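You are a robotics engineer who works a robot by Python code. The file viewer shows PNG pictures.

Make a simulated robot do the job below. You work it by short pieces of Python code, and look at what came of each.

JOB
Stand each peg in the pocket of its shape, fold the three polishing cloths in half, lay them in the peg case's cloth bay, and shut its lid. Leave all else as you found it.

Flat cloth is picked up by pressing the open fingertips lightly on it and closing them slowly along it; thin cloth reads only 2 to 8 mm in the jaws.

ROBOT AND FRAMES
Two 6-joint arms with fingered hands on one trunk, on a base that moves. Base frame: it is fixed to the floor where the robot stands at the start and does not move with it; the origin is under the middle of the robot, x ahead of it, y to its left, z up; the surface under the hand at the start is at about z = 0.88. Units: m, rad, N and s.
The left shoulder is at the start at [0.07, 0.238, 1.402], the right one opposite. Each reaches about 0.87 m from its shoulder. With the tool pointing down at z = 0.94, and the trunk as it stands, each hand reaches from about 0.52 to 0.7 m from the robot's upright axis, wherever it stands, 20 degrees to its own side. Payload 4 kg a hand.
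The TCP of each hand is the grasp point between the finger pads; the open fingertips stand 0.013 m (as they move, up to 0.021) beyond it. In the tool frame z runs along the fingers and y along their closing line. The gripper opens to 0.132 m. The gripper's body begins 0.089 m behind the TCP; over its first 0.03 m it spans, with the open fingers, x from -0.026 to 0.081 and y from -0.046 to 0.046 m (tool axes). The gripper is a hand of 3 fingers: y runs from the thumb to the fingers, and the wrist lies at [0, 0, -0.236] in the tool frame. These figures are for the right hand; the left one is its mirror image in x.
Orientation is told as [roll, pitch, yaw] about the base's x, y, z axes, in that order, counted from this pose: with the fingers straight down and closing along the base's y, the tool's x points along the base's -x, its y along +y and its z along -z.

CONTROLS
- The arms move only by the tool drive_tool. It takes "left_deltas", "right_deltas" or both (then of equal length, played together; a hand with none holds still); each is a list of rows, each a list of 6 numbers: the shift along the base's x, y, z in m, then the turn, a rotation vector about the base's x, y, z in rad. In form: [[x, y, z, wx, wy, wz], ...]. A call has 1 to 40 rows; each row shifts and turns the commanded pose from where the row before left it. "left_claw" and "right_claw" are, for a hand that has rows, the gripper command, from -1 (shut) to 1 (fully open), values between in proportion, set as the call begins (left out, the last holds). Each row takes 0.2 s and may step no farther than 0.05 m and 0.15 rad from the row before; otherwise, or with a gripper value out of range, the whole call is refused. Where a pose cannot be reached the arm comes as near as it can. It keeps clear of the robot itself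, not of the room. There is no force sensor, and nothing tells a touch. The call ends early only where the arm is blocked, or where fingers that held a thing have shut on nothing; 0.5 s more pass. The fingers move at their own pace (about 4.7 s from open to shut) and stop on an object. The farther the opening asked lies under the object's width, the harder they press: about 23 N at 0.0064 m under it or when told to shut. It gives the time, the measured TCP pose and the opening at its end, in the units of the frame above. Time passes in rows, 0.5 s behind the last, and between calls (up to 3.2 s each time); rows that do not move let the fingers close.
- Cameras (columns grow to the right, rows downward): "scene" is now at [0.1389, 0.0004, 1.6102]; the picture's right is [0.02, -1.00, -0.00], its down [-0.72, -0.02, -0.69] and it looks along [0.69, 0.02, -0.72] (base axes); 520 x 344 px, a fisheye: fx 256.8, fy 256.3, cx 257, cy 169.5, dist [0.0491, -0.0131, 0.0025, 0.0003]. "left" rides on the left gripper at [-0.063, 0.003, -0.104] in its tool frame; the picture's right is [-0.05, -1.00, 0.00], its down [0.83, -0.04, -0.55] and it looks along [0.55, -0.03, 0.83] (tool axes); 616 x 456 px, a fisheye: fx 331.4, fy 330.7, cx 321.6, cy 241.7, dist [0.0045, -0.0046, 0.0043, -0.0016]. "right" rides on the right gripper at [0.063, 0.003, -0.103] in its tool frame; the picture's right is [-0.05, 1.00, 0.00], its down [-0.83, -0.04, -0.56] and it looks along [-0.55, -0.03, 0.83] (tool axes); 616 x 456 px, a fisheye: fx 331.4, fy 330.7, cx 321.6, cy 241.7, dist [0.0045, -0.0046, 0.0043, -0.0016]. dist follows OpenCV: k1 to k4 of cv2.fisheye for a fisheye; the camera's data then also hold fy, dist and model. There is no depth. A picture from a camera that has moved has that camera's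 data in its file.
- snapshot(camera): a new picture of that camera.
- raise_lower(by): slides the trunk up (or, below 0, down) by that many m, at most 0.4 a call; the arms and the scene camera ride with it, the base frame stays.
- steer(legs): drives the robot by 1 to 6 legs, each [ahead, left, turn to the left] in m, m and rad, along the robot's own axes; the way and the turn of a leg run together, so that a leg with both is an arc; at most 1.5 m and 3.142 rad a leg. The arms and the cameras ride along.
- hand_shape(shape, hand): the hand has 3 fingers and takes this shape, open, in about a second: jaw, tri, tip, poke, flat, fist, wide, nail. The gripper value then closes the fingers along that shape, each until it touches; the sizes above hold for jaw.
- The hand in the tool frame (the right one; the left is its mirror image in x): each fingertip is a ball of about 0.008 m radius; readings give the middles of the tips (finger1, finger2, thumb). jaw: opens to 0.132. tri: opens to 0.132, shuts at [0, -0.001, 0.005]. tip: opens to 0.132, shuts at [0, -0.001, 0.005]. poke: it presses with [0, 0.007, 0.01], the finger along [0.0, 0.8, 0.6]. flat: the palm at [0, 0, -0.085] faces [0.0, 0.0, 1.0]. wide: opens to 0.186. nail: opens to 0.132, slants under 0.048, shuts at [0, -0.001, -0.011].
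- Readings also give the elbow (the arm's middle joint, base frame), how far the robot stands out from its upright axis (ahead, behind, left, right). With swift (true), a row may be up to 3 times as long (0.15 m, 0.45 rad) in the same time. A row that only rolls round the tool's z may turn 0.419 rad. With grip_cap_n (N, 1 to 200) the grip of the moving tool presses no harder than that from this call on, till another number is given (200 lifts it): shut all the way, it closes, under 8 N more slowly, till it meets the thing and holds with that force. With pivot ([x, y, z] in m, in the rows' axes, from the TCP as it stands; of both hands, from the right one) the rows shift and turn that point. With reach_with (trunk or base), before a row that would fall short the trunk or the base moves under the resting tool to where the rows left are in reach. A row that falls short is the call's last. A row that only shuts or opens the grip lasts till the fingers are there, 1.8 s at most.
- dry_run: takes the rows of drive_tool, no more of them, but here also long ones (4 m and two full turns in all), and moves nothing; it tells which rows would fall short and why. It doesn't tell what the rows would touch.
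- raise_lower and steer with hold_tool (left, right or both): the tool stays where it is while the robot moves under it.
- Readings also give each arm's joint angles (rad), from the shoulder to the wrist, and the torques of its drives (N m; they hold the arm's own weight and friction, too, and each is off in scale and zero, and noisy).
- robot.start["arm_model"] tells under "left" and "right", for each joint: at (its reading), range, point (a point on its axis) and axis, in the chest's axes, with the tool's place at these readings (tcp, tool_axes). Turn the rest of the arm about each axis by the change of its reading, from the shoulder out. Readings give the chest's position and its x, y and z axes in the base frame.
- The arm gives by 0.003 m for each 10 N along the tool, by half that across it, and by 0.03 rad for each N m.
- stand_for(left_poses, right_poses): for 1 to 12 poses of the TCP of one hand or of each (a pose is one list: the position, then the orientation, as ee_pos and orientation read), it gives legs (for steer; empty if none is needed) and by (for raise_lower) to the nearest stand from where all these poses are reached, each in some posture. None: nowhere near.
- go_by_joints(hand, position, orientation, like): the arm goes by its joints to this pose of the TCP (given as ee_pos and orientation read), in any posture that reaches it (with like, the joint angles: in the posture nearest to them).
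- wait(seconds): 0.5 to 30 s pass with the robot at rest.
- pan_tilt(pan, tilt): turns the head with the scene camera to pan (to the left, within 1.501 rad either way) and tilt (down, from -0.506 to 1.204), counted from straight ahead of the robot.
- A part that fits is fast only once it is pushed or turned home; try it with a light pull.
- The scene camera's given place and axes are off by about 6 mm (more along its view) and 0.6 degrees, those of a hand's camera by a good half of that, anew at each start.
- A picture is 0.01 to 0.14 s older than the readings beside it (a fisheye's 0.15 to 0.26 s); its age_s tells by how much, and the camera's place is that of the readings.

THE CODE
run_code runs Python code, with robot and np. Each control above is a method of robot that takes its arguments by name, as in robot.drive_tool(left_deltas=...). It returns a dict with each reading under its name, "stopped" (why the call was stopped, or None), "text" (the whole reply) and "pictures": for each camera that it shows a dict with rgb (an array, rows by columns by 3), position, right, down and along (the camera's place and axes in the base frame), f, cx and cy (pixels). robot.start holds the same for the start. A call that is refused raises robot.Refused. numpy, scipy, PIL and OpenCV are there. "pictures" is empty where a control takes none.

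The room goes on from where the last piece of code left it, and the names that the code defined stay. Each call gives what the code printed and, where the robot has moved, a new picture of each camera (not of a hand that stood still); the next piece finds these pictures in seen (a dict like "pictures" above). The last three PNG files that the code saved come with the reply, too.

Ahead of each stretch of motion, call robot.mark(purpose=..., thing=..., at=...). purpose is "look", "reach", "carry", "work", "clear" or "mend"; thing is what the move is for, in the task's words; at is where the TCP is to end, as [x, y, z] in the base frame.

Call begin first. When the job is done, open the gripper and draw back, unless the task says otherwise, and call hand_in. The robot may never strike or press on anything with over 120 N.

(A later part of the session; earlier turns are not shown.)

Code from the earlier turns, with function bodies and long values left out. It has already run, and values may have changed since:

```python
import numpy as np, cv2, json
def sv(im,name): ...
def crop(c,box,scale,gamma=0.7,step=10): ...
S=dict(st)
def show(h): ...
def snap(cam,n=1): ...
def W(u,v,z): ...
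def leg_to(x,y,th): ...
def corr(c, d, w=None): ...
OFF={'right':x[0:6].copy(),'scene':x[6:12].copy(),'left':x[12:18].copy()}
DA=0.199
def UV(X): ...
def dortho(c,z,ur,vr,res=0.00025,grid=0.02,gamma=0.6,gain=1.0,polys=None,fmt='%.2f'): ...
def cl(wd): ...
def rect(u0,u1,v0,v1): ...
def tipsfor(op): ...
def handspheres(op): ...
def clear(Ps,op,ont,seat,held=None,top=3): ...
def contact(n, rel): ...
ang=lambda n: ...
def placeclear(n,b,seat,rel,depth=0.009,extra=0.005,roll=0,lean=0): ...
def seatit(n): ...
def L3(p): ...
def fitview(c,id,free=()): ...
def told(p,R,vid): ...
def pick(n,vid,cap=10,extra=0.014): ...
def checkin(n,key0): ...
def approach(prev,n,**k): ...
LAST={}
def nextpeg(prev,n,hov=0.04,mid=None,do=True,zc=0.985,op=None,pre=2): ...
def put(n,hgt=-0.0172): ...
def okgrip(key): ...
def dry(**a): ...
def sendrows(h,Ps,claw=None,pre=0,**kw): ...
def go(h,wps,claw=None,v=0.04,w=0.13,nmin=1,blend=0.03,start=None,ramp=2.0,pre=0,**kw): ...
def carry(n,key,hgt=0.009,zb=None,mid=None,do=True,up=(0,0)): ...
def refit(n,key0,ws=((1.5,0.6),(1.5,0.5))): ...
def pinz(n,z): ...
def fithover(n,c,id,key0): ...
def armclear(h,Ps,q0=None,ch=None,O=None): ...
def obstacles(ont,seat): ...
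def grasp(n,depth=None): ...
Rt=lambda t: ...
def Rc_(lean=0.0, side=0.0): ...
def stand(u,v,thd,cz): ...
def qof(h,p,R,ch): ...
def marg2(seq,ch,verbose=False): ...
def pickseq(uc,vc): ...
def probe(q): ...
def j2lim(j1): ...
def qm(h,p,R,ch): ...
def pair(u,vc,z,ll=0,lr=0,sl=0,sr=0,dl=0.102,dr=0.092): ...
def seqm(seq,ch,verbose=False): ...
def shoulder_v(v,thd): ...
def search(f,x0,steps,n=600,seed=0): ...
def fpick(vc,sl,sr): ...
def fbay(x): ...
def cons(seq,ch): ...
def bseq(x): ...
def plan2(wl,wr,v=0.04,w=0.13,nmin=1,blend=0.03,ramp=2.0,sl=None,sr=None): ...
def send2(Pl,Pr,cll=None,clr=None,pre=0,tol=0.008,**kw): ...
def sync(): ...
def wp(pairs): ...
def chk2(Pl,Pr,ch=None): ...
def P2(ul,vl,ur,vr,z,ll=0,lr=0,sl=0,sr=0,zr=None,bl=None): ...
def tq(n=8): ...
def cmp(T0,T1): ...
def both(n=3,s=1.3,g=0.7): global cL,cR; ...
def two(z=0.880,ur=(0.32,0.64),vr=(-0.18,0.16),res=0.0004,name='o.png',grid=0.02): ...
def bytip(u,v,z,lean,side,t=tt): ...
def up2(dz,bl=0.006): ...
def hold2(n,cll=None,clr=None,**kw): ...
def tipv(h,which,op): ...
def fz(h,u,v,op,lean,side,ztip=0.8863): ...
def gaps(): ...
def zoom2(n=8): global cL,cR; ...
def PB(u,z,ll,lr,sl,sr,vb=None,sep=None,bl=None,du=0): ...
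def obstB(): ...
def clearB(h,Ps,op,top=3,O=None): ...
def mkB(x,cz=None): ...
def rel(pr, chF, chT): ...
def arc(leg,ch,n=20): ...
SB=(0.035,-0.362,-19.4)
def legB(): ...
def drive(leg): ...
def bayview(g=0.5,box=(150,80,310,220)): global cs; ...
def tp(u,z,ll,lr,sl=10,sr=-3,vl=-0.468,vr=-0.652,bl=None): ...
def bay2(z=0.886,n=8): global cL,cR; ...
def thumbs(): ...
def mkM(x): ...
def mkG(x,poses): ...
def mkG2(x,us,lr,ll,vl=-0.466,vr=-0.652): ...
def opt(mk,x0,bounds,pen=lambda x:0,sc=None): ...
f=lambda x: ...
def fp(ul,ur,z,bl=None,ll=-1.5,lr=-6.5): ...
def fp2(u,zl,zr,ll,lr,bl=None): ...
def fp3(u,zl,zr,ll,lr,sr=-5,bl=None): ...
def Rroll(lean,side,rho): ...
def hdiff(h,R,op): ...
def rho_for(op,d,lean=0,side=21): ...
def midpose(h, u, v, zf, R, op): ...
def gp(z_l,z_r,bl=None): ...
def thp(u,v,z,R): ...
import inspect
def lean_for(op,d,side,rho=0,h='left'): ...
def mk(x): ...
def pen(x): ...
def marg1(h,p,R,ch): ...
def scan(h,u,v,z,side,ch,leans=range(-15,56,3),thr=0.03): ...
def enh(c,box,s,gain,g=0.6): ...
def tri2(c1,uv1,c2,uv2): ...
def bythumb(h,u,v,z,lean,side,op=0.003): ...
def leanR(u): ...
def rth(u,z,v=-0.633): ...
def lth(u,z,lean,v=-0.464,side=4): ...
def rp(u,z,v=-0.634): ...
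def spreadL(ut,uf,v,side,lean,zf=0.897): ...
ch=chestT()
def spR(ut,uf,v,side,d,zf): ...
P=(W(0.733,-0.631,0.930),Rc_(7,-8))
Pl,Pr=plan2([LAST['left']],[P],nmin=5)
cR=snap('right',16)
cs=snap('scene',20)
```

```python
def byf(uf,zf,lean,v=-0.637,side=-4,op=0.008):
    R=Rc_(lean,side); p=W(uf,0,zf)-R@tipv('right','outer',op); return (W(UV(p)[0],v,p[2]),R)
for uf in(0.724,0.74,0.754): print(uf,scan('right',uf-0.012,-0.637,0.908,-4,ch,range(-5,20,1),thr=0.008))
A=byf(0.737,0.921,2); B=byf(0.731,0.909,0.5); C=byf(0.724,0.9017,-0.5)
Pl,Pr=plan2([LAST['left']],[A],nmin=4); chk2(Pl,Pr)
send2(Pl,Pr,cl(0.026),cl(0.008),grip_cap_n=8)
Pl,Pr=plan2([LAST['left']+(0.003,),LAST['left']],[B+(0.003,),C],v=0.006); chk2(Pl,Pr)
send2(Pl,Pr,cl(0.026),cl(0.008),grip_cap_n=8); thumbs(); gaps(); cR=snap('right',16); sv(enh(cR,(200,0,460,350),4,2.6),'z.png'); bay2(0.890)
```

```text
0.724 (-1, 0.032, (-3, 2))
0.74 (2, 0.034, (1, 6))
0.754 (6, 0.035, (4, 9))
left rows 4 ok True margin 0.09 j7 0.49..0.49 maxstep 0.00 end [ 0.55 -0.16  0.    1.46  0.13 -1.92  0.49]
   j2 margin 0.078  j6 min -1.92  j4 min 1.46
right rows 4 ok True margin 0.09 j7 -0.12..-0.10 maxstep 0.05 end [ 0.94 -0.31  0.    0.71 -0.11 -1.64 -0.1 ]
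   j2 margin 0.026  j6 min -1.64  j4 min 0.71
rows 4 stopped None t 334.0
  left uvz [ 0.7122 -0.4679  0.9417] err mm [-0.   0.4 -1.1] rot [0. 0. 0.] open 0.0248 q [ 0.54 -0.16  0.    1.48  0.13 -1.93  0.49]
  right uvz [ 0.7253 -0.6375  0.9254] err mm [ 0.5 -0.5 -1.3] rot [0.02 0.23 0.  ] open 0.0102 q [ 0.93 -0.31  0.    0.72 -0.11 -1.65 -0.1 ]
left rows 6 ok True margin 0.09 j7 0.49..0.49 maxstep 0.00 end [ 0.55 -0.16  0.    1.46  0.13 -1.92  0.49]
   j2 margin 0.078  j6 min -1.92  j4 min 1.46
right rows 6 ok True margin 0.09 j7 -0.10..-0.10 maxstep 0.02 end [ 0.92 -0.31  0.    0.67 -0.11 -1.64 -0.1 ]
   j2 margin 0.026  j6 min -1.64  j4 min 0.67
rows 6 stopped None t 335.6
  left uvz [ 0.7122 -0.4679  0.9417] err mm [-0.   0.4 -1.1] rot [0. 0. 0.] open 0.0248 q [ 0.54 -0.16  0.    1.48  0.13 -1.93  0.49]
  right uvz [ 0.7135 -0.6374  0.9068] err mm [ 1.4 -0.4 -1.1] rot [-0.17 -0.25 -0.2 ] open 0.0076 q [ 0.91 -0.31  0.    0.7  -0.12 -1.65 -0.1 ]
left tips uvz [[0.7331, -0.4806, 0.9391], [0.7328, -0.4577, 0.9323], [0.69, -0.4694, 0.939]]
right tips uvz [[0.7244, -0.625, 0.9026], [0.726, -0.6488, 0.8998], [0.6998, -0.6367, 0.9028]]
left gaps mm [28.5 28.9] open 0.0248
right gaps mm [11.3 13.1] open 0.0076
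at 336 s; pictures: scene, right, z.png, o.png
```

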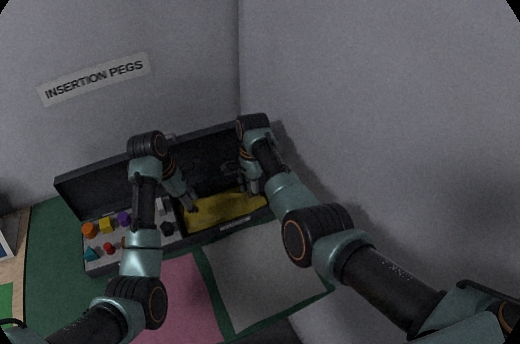

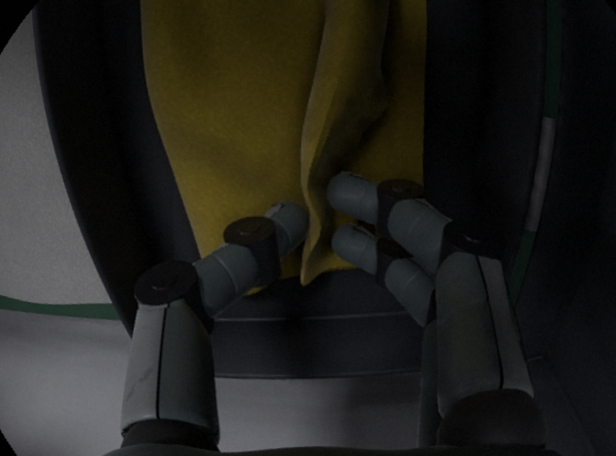

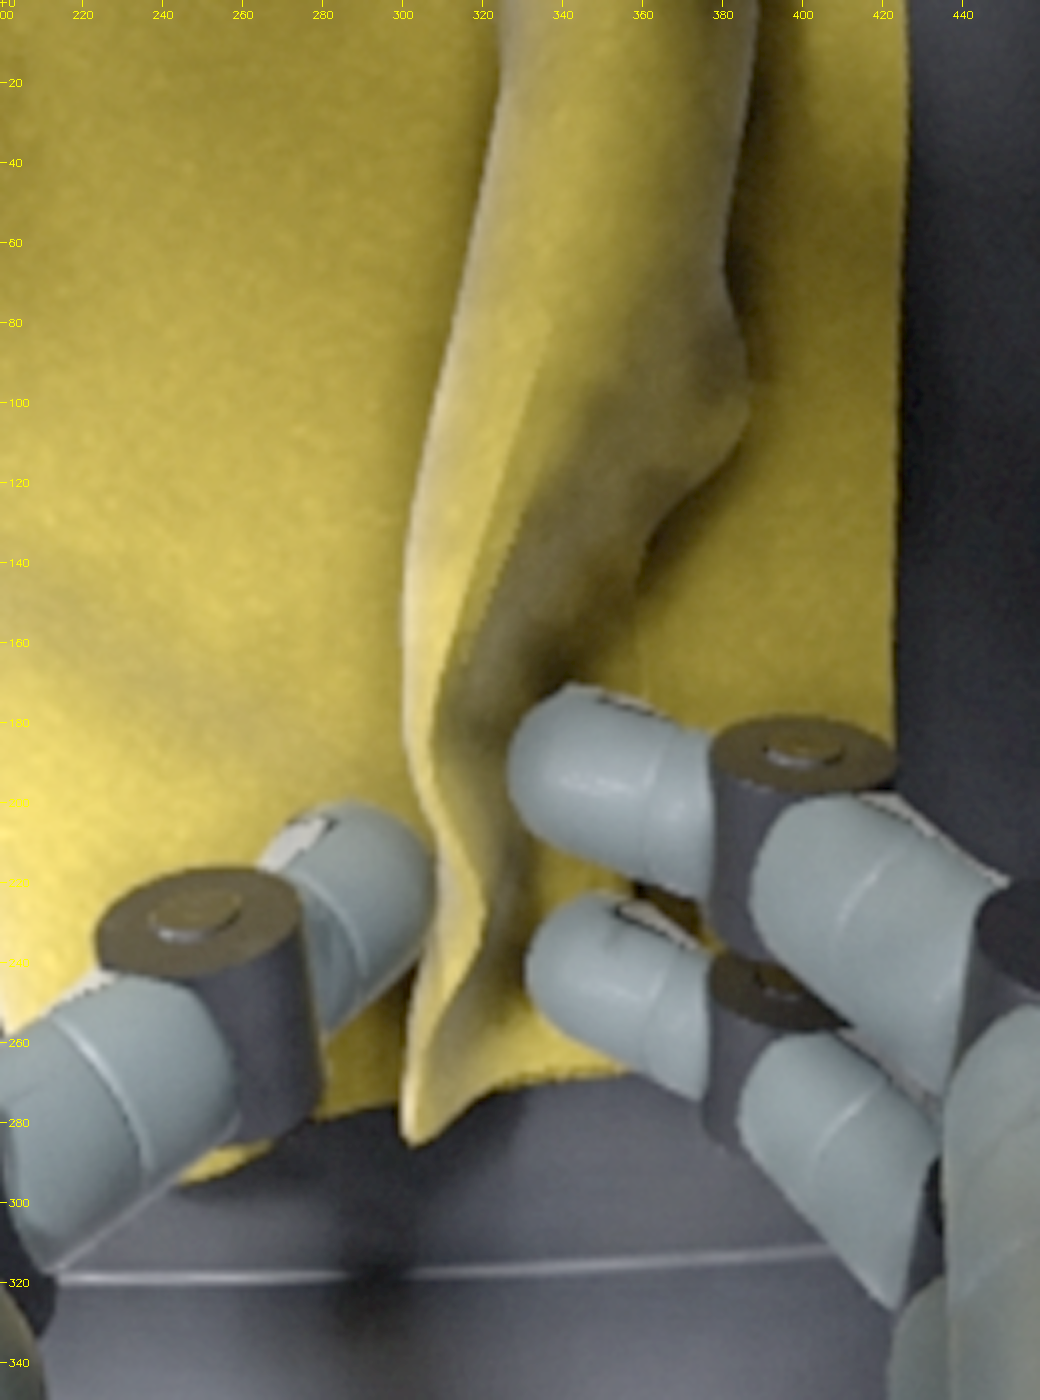

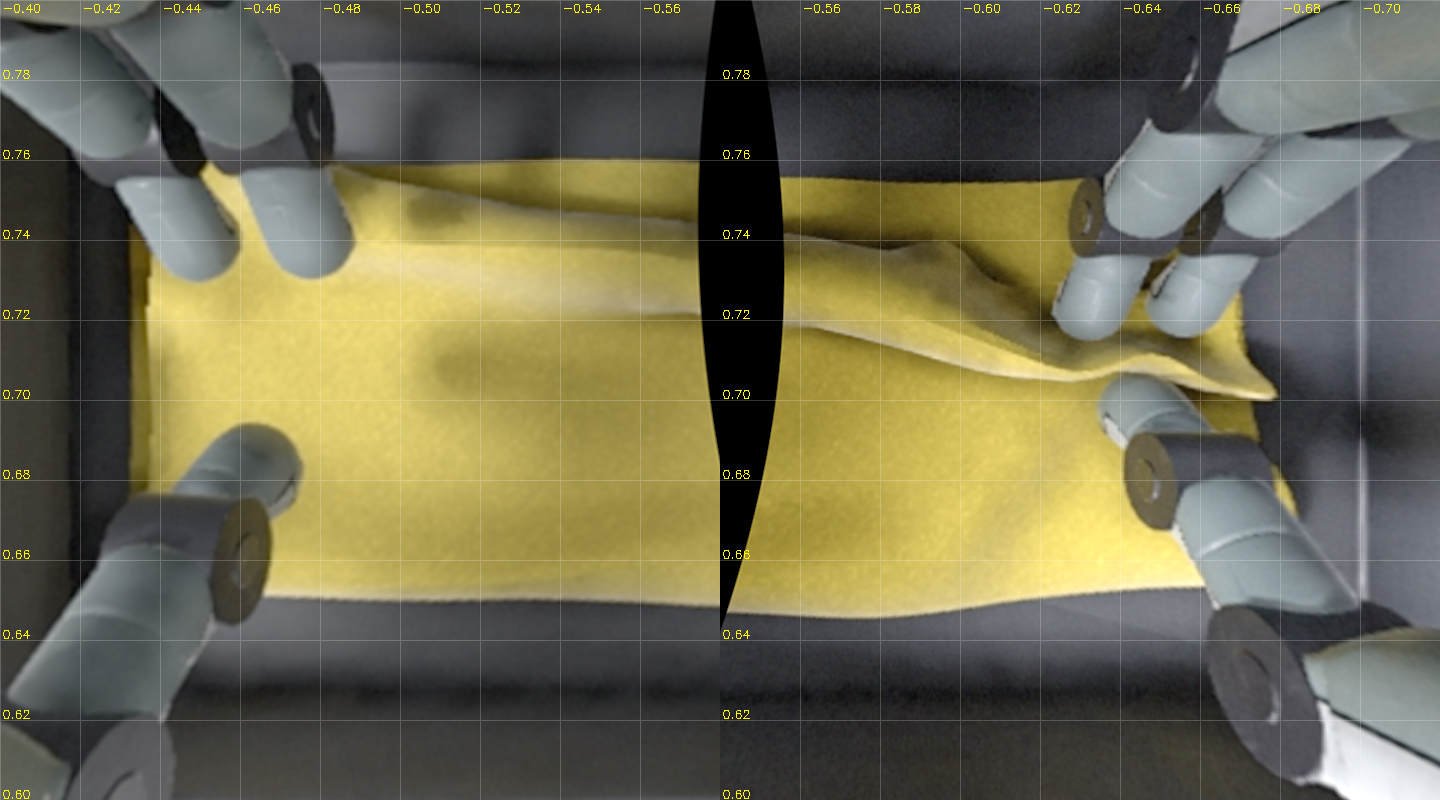

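```python
D=byf(0.738,0.9020,2.0)
Pl,Pr=plan2([LAST['left']],[D],v=0.004); chk2(Pl,Pr)
send2(Pl,Pr,cl(0.026),cl(0.008),grip_cap_n=8); thumbs(); gaps(); cR=snap('right',16); sv(enh(cR,(200,0,460,350),4,2.6),'z.png'); bay2(0.890)
```

```text
left rows 6 ok True margin 0.09 j7 0.49..0.49 maxstep 0.00 end [ 0.55 -0.16  0.    1.46  0.13 -1.92  0.49]
   j2 margin 0.078  j6 min -1.92  j4 min 1.46
right rows 6 ok True margin 0.10 j7 -0.10..-0.10 maxstep 0.01 end [ 0.95 -0.3   0.    0.63 -0.1  -1.57 -0.1 ]
   j2 margin 0.028  j6 min -1.64  j4 min 0.63
rows 6 stopped None t 338.0
  left uvz [ 0.7122 -0.4679  0.9417] err mm [-0.   0.4 -1.1] rot [0. 0. 0.] open 0.0248 q [ 0.54 -0.16  0.    1.48  0.13 -1.93  0.49]
  right uvz [ 0.7266 -0.6373  0.9063] err mm [ 0.8 -0.3 -1.4] rot [-0.03  0.22 -0.11] open 0.0076 q [ 0.94 -0.31  0.    0.64 -0.11 -1.58 -0.09]
left tips uvz [[0.7331, -0.4806, 0.9391], [0.7328, -0.4577, 0.9323], [0.69, -0.4694, 0.939]]
right tips uvz [[0.7377, -0.6249, 0.9025], [0.7394, -0.6487, 0.8997], [0.7131, -0.6366, 0.9018]]
left gaps mm [28.5 28.9] open 0.0248
right gaps mm [11.3 13.1] open 0.0076
at 338 s; pictures: scene, right, z.png, o.png
```

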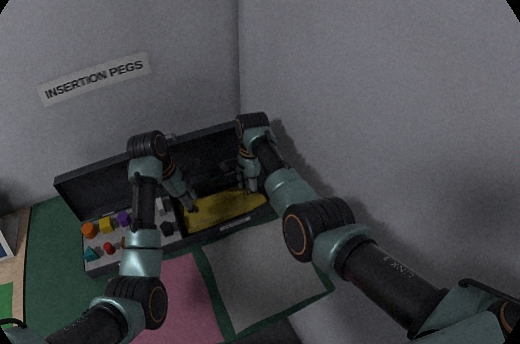

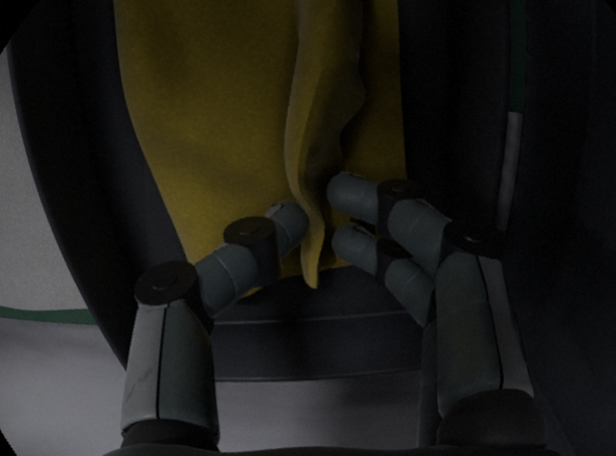

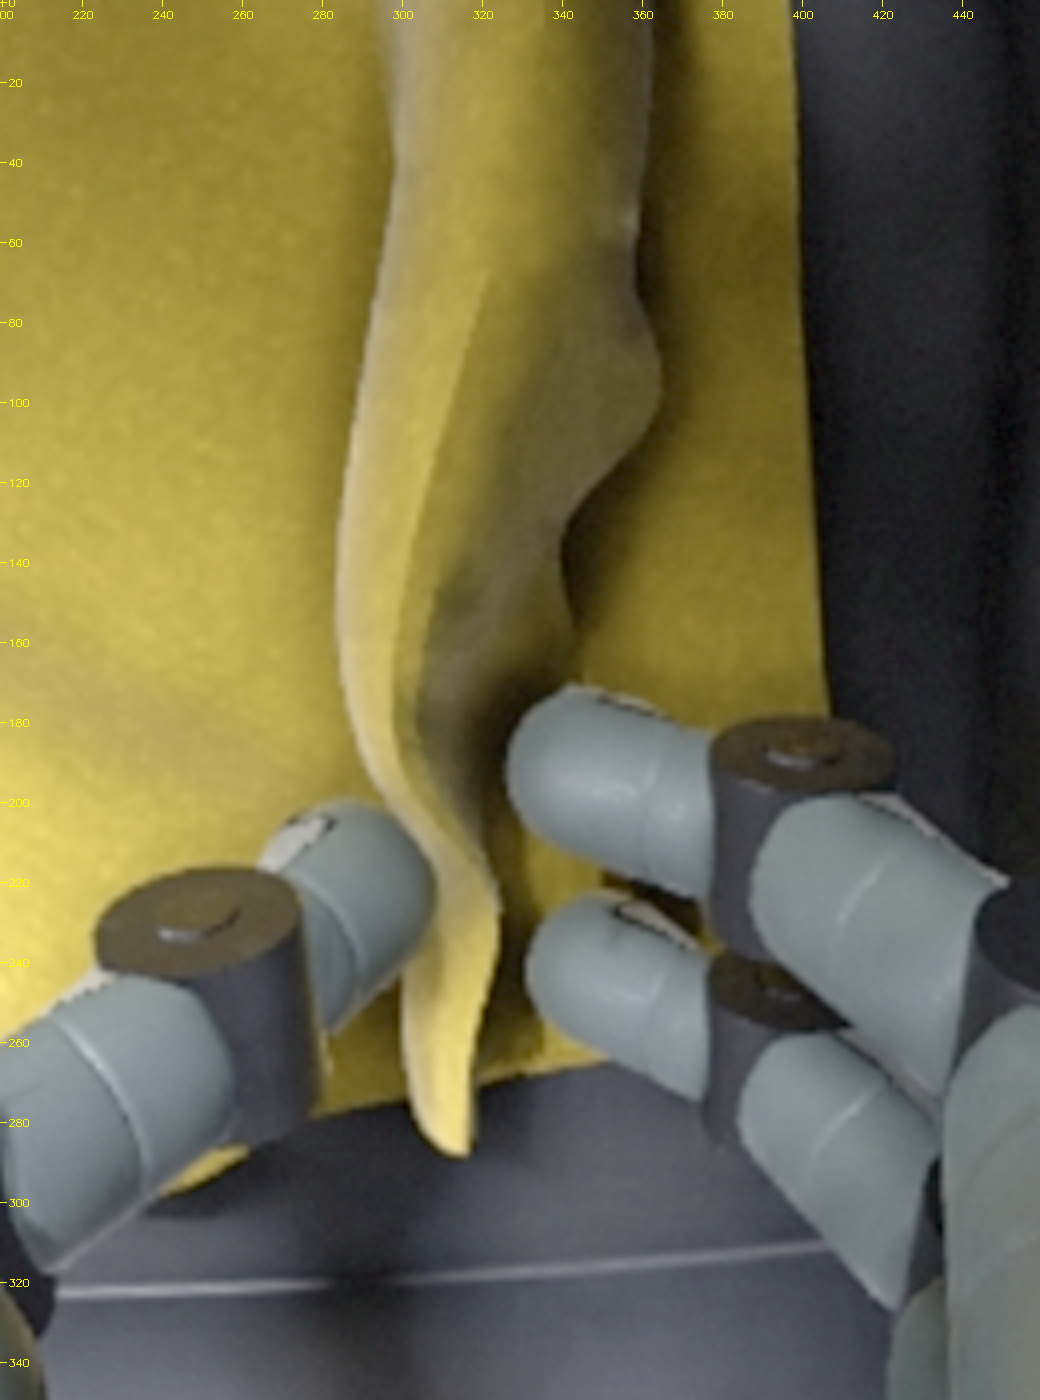

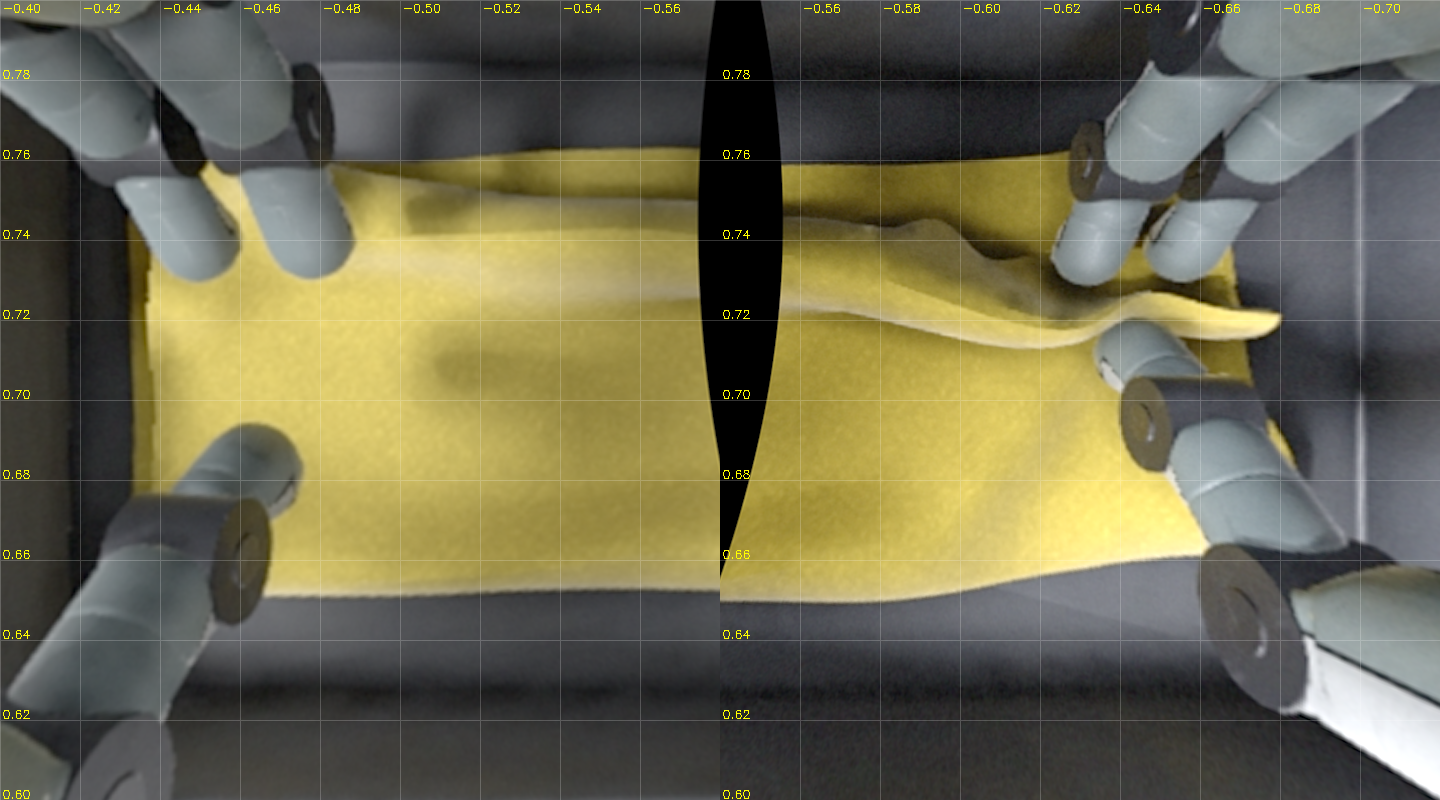

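```python
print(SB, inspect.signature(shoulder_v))
cs=snap('scene',12); Cs=corr(cs,OFF['scene'])
sv(dortho(Cs,0.878,(0.30,0.66),(-0.76,-0.10),res=0.0005,gamma=0.7,gain=1.3),'o.png')
chB=stand(SB[0],SB[1],SB[2],1.317)
for u,z in((0.715,1.085),(0.778,1.02),(0.765,1.0),(0.72,0.96),(0.66,0.922)):
    print('  ',u,z,'L',scan('left',u,-0.556+0.097,z,8,chB,range(-6,50,2),thr=0.02),'R',scan('right',u,-0.556-0.097,z,-3,chB,range(-6,56,1),thr=0.02))
for su_,sv2 in((-0.16,-0.28),(-0.15,-0.294),(-0.17,-0.294)):
    c2=stand(su_,sv2,0,1.317); print(su_,sv2,np.round(cons([P2(0.485,-0.294+0.097,0.485,-0.294-0.097,0.891,0.4,0.4,1.2,-0.7),P2(0.485,-0.294+0.097,0.485,-0.294-0.097,0.93,0.4,0.4,1.2,-0.7)],c2),3))
```

```text
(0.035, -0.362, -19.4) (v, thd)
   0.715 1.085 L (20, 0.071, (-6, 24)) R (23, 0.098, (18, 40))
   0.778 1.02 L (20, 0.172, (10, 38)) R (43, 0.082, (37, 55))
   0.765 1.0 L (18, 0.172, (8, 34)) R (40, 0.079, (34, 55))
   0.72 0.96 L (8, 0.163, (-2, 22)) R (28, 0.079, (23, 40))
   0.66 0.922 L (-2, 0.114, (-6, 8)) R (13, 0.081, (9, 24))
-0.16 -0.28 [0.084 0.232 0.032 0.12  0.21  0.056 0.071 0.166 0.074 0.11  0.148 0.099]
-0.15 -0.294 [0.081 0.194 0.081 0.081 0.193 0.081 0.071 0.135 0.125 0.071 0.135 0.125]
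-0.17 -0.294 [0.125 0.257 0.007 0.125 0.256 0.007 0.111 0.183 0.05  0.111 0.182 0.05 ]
at 338 s; pictures: o.png
```

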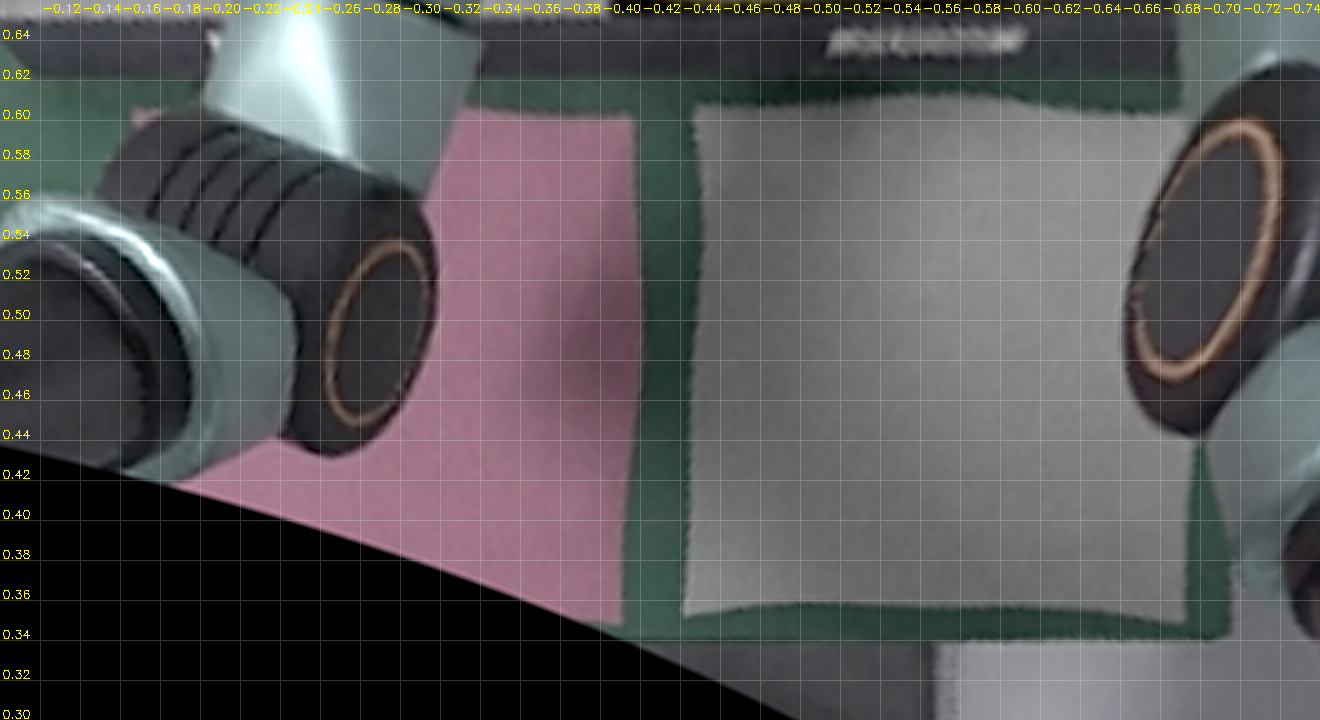

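```python
robot.mark(purpose='clear',thing='yellow polishing cloth (hands up out of the bay)',at=[float(v) for v in W(0.725,-0.637,0.985)])
seq=[{'left':(LAST['left'][0]+[0,0,0.012],LAST['left'][1]),'right':(W(0.7265,-0.637,0.935),Rc_(2.5,-4)),'bl':0.01},P2(0.715,-0.455,0.722,-0.637,0.985,0,3.5,12,-3)]
Pl,Pr=plan2(*wp(seq),v=0.02); chk2(Pl,Pr); print(clearB('left',Pl,0.034),clearB('right',Pr,0.034))
send2(Pl,Pr,cl(0.034),cl(0.034),grip_cap_n=8); both(4,1.3,0.55); bay2(0.890)
```

```text
left rows 6 ok False margin 0.00 j7 0.46..0.50 maxstep 0.03 end [ 0.6  -0.18  0.    1.53  0.04 -2.01  0.46]
   j2 margin 0.075  j6 min -2.01  j4 min 1.46
right rows 6 ok True margin 0.06 j7 -0.11..-0.10 maxstep 0.07 end [ 0.92 -0.34  0.    0.92 -0.15 -1.81 -0.11]
   j2 margin -0.006  j6 min -1.81  j4 min 0.63
[('lidtop', 27.8), ('back', 35.7), ('board', 39.0)] [('back', 10.6), ('floor', 13.0), ('lidtop', 25.6)]
Traceback (most recent call last):
  File "code233", line 4, in <module>
    send2(Pl,Pr,cl(0.034),cl(0.034),grip_cap_n=8); both(4,1.3,0.55); bay2(0.890)
    ~~~~~^^^^^^^^^^^^^^^^^^^^^^^^^^^^^^^^^^^^^^^^
  File "code97", line 7, in send2
    a=dict(left_deltas=z+torows(Pl),right_deltas=z+torows(Pr)); dry(**a)
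                                                                ~~~^^^^^
  File "code58", line 4, in dry
    if 'every row is in reach' not in t: raise Exception(t)
                                         ^^^^^^^^^^^^^^^^^^
Exception: left hand would fall short: row 5, 6 (row 5: joint 5 at its end (1 is at the shoulder); short by 0.008 m and 0.017 rad; the last pose is in reach with the trunk moved by 0.05 m; with reach_with the robot looks for a place from which the rows are in reach)
at 338 s; pictures: scene
```

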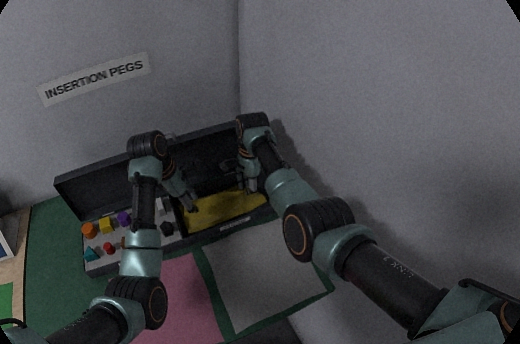

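```python
seq=[{'left':(LAST['left'][0]+[0,0,0.012],Rc_(1,15)),'right':(W(0.7275,-0.637,0.935),Rc_(2.5,-5)),'bl':0.01},P2(0.725,-0.455,0.731,-0.637,0.978,7,3,12,-5)]
Pl,Pr=plan2(*wp(seq),v=0.02); chk2(Pl,Pr); print(clearB('left',Pl,0.034),clearB('right',Pr,0.034))
send2(Pl,Pr,cl(0.034),cl(0.034),grip_cap_n=8); both(4,1.3,0.55); bay2(0.890)
```

```text
left rows 6 ok True margin 0.06 j7 0.42..0.49 maxstep 0.05 end [ 0.54 -0.21  0.    1.6  -0.05 -1.94  0.42]
   j2 margin 0.025  j6 min -1.94  j4 min 1.46
right rows 6 ok True margin 0.09 j7 -0.10..-0.10 maxstep 0.05 end [ 0.97 -0.31  0.    0.8  -0.08 -1.75 -0.1 ]
   j2 margin 0.028  j6 min -1.75  j4 min 0.63
[('lidtop', 31.1), ('back', 35.7), ('board', 39.0)] [('back', 10.6), ('floor', 13.0), ('lidtop', 17.7)]
rows 6 stopped None t 339.8
  left uvz [ 0.725  -0.4546  0.9767] err mm [ 0.   0.4 -1.3] rot [0.17 0.16 0.08] open 0.033 q [ 0.53 -0.21  0.    1.61 -0.05 -1.95  0.42]
  right uvz [ 0.7309 -0.6374  0.9771] err mm [-0.1 -0.4 -0.9] rot [-0.08  0.3  -0.1 ] open 0.0343 q [ 0.96 -0.32  0.    0.83 -0.09 -1.77 -0.1 ]
at 340 s; pictures: scene, right, left, h.png, o.png
```

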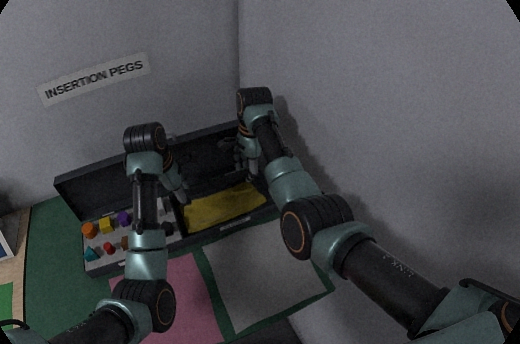

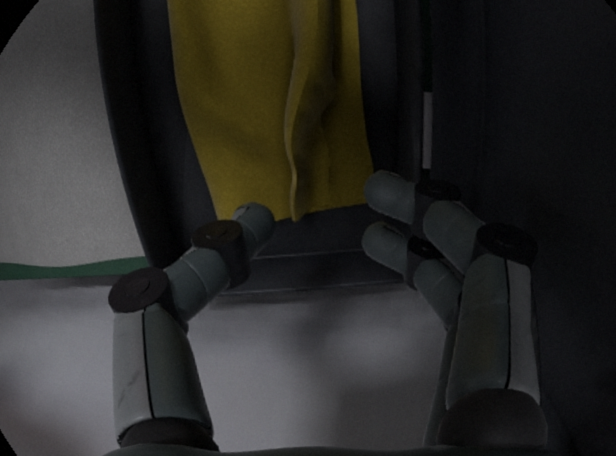

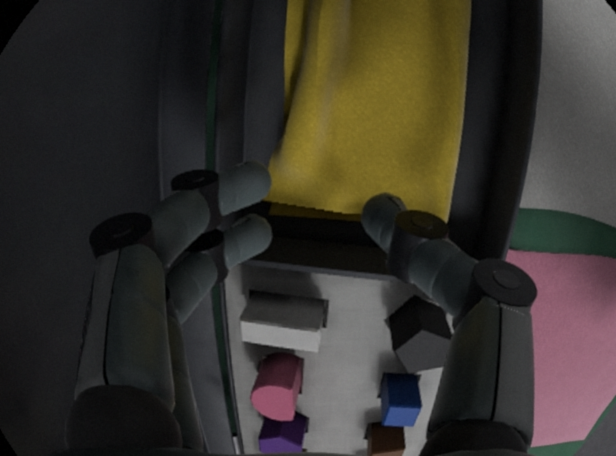

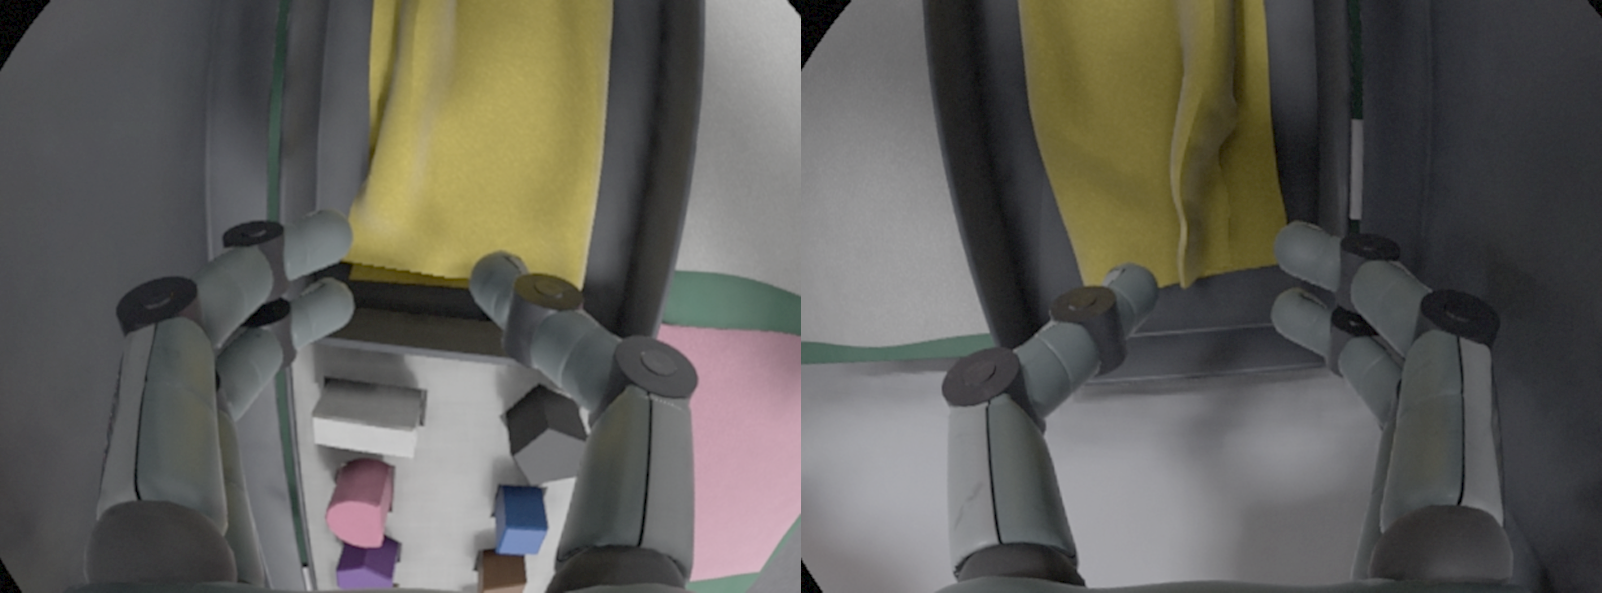

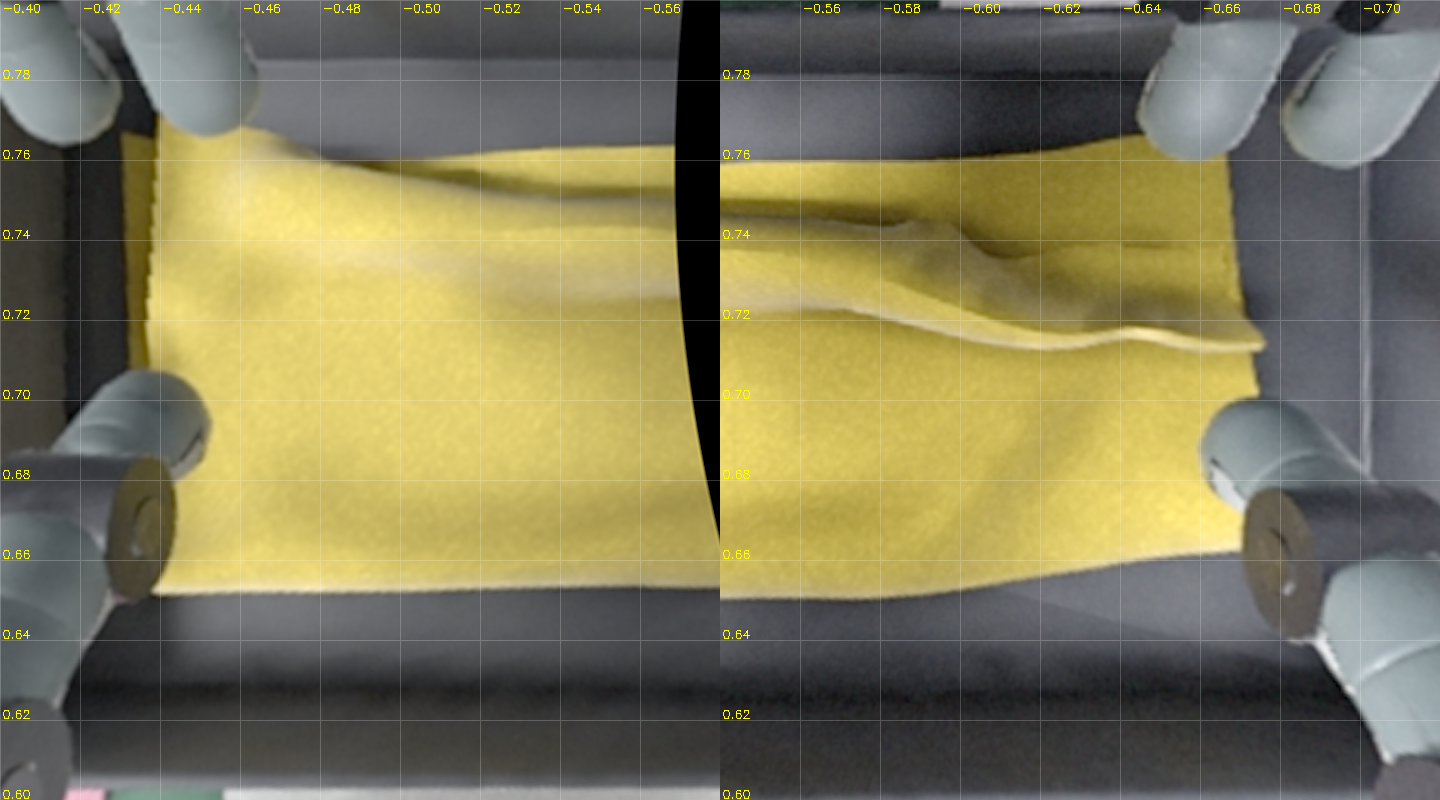

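```python
robot.mark(purpose='reach',thing='pink polishing cloth',at=[float(v) for v in W(0.485,-0.197,0.892)])
x0,y0,hd=S['robot x, y, heading']; su,sv_=UV(np.array([x0,y0,0]))[:2]; chNow=stand(su,sv_,np.degrees(hd-DA),S['chest position'][2])
t=W(-0.152,-0.294,0); leg=leg_to(t[0],t[1],DA); print(leg)
for h in('left','right'):
    Ps=[rel(LAST,chNow,c)[h] for c in arc(leg,chNow)]; print(h,clearB(h,Ps,0.034),np.round(UV(Ps[-1][0]),3))
print('shoulder',min(shoulder_v(UV(c[0])[1],np.degrees(np.arctan2(c[1][1,0],c[1][0,0])-DA)) for c in arc(leg,chNow)))
drive([leg]); both(4,1.3,0.6); two(0.879,(0.32,0.64),(-0.46,-0.13))
```

```text
[-0.2951767538437324, 0.03758877839644475, 0.346]
left [('s_black', 15.8), ('s_blue', 17.7), ('s_white', 19.7)] [ 0.432 -0.162  0.978]
right [('lidtop', 17.7), ('lidback', 34.0), ('room', 34.5)] [ 0.499 -0.331  0.978]
shoulder -0.6967694527226556
stopped None t 342.5 stand [-0.1415 -0.2997  0.    ] theta 0.74
  left [ 0.4373 -0.1599  0.9766] 0.033 [  6.9 -11.9 -58. ]
  right [ 0.5068 -0.3289  0.9767] 0.0343 [  2.7   5.  -58.2]
at 342 s; pictures: scene, right, left, h.png, o.png
```

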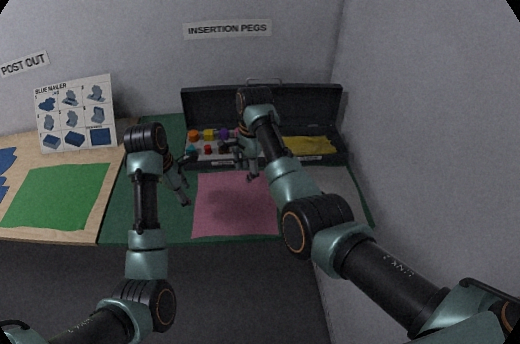

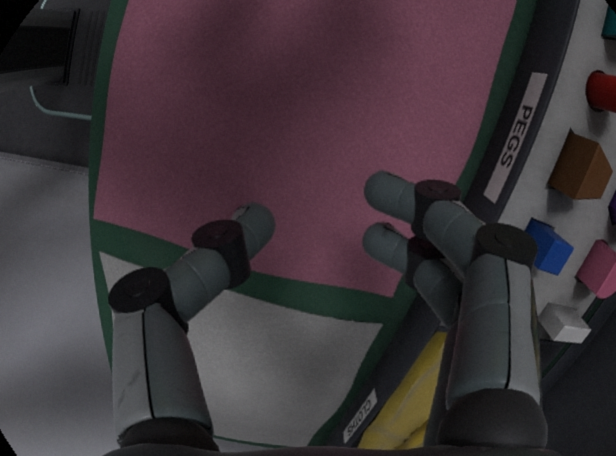

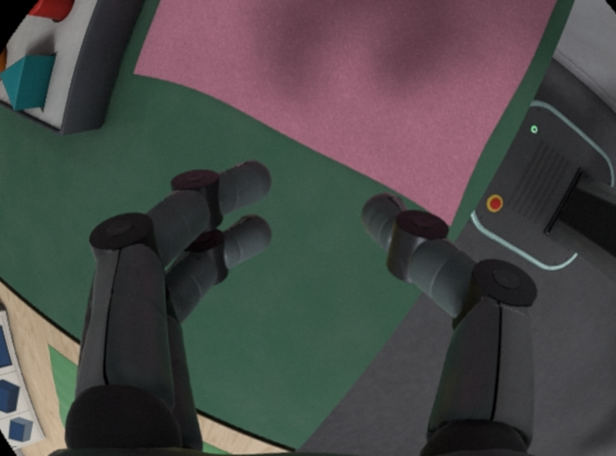

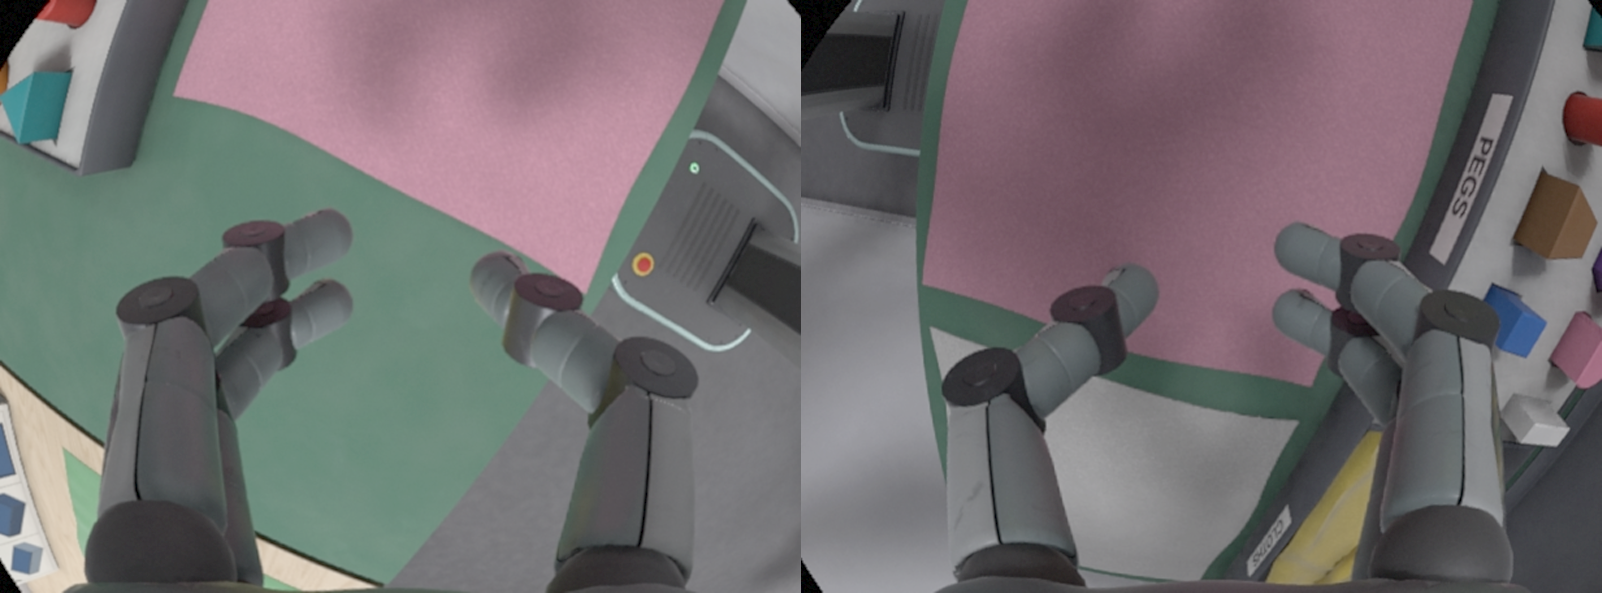

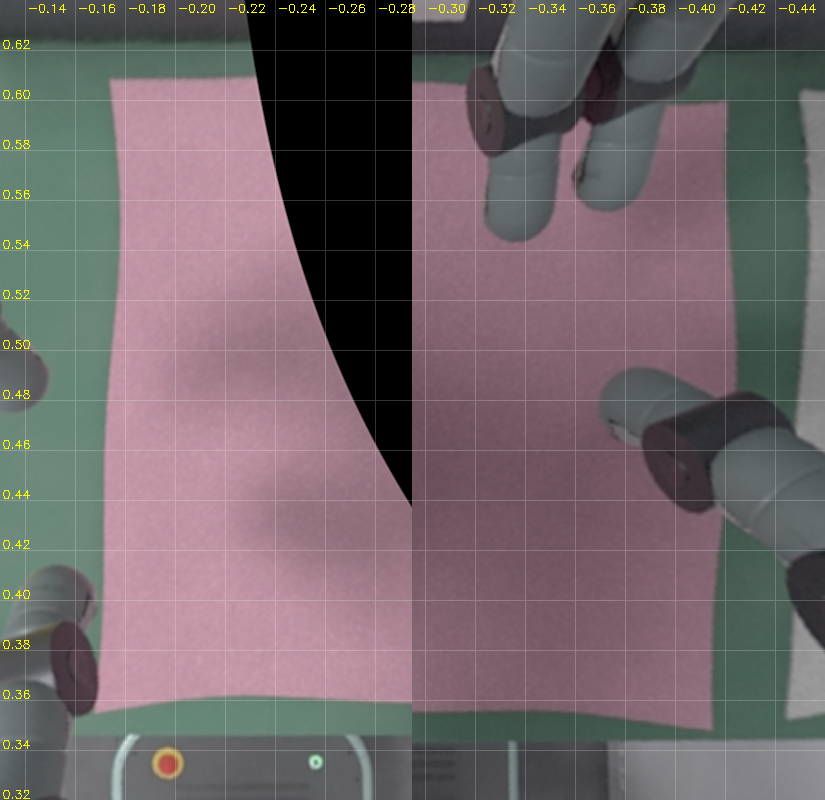

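```python
both()
cs=snap('scene',3); sv(crop(cs,(0,0,520,344),2,step=50),'s.png')
two(0.879,(0.32,0.64),(-0.45,-0.14))
show('left');show('right');gaps()
```

```text
left [ 0.4603 -0.0703  0.9766] rpy deg [  6.9 -11.9 -58. ] open 0.033 q [ 0.53 -0.21  0.    1.61 -0.05 -1.95  0.42] chest z 1.3174
right [ 0.5618 -0.2222  0.9767] rpy deg [  2.7   5.  -58.2] open 0.0343 q [ 0.96 -0.32  0.    0.82 -0.09 -1.77 -0.1 ] chest z 1.3174
left gaps mm [36.3 36.6] open 0.033
right gaps mm [36.3 36.5] open 0.0343
at 342 s; pictures: h.png, s.png, o.png
```

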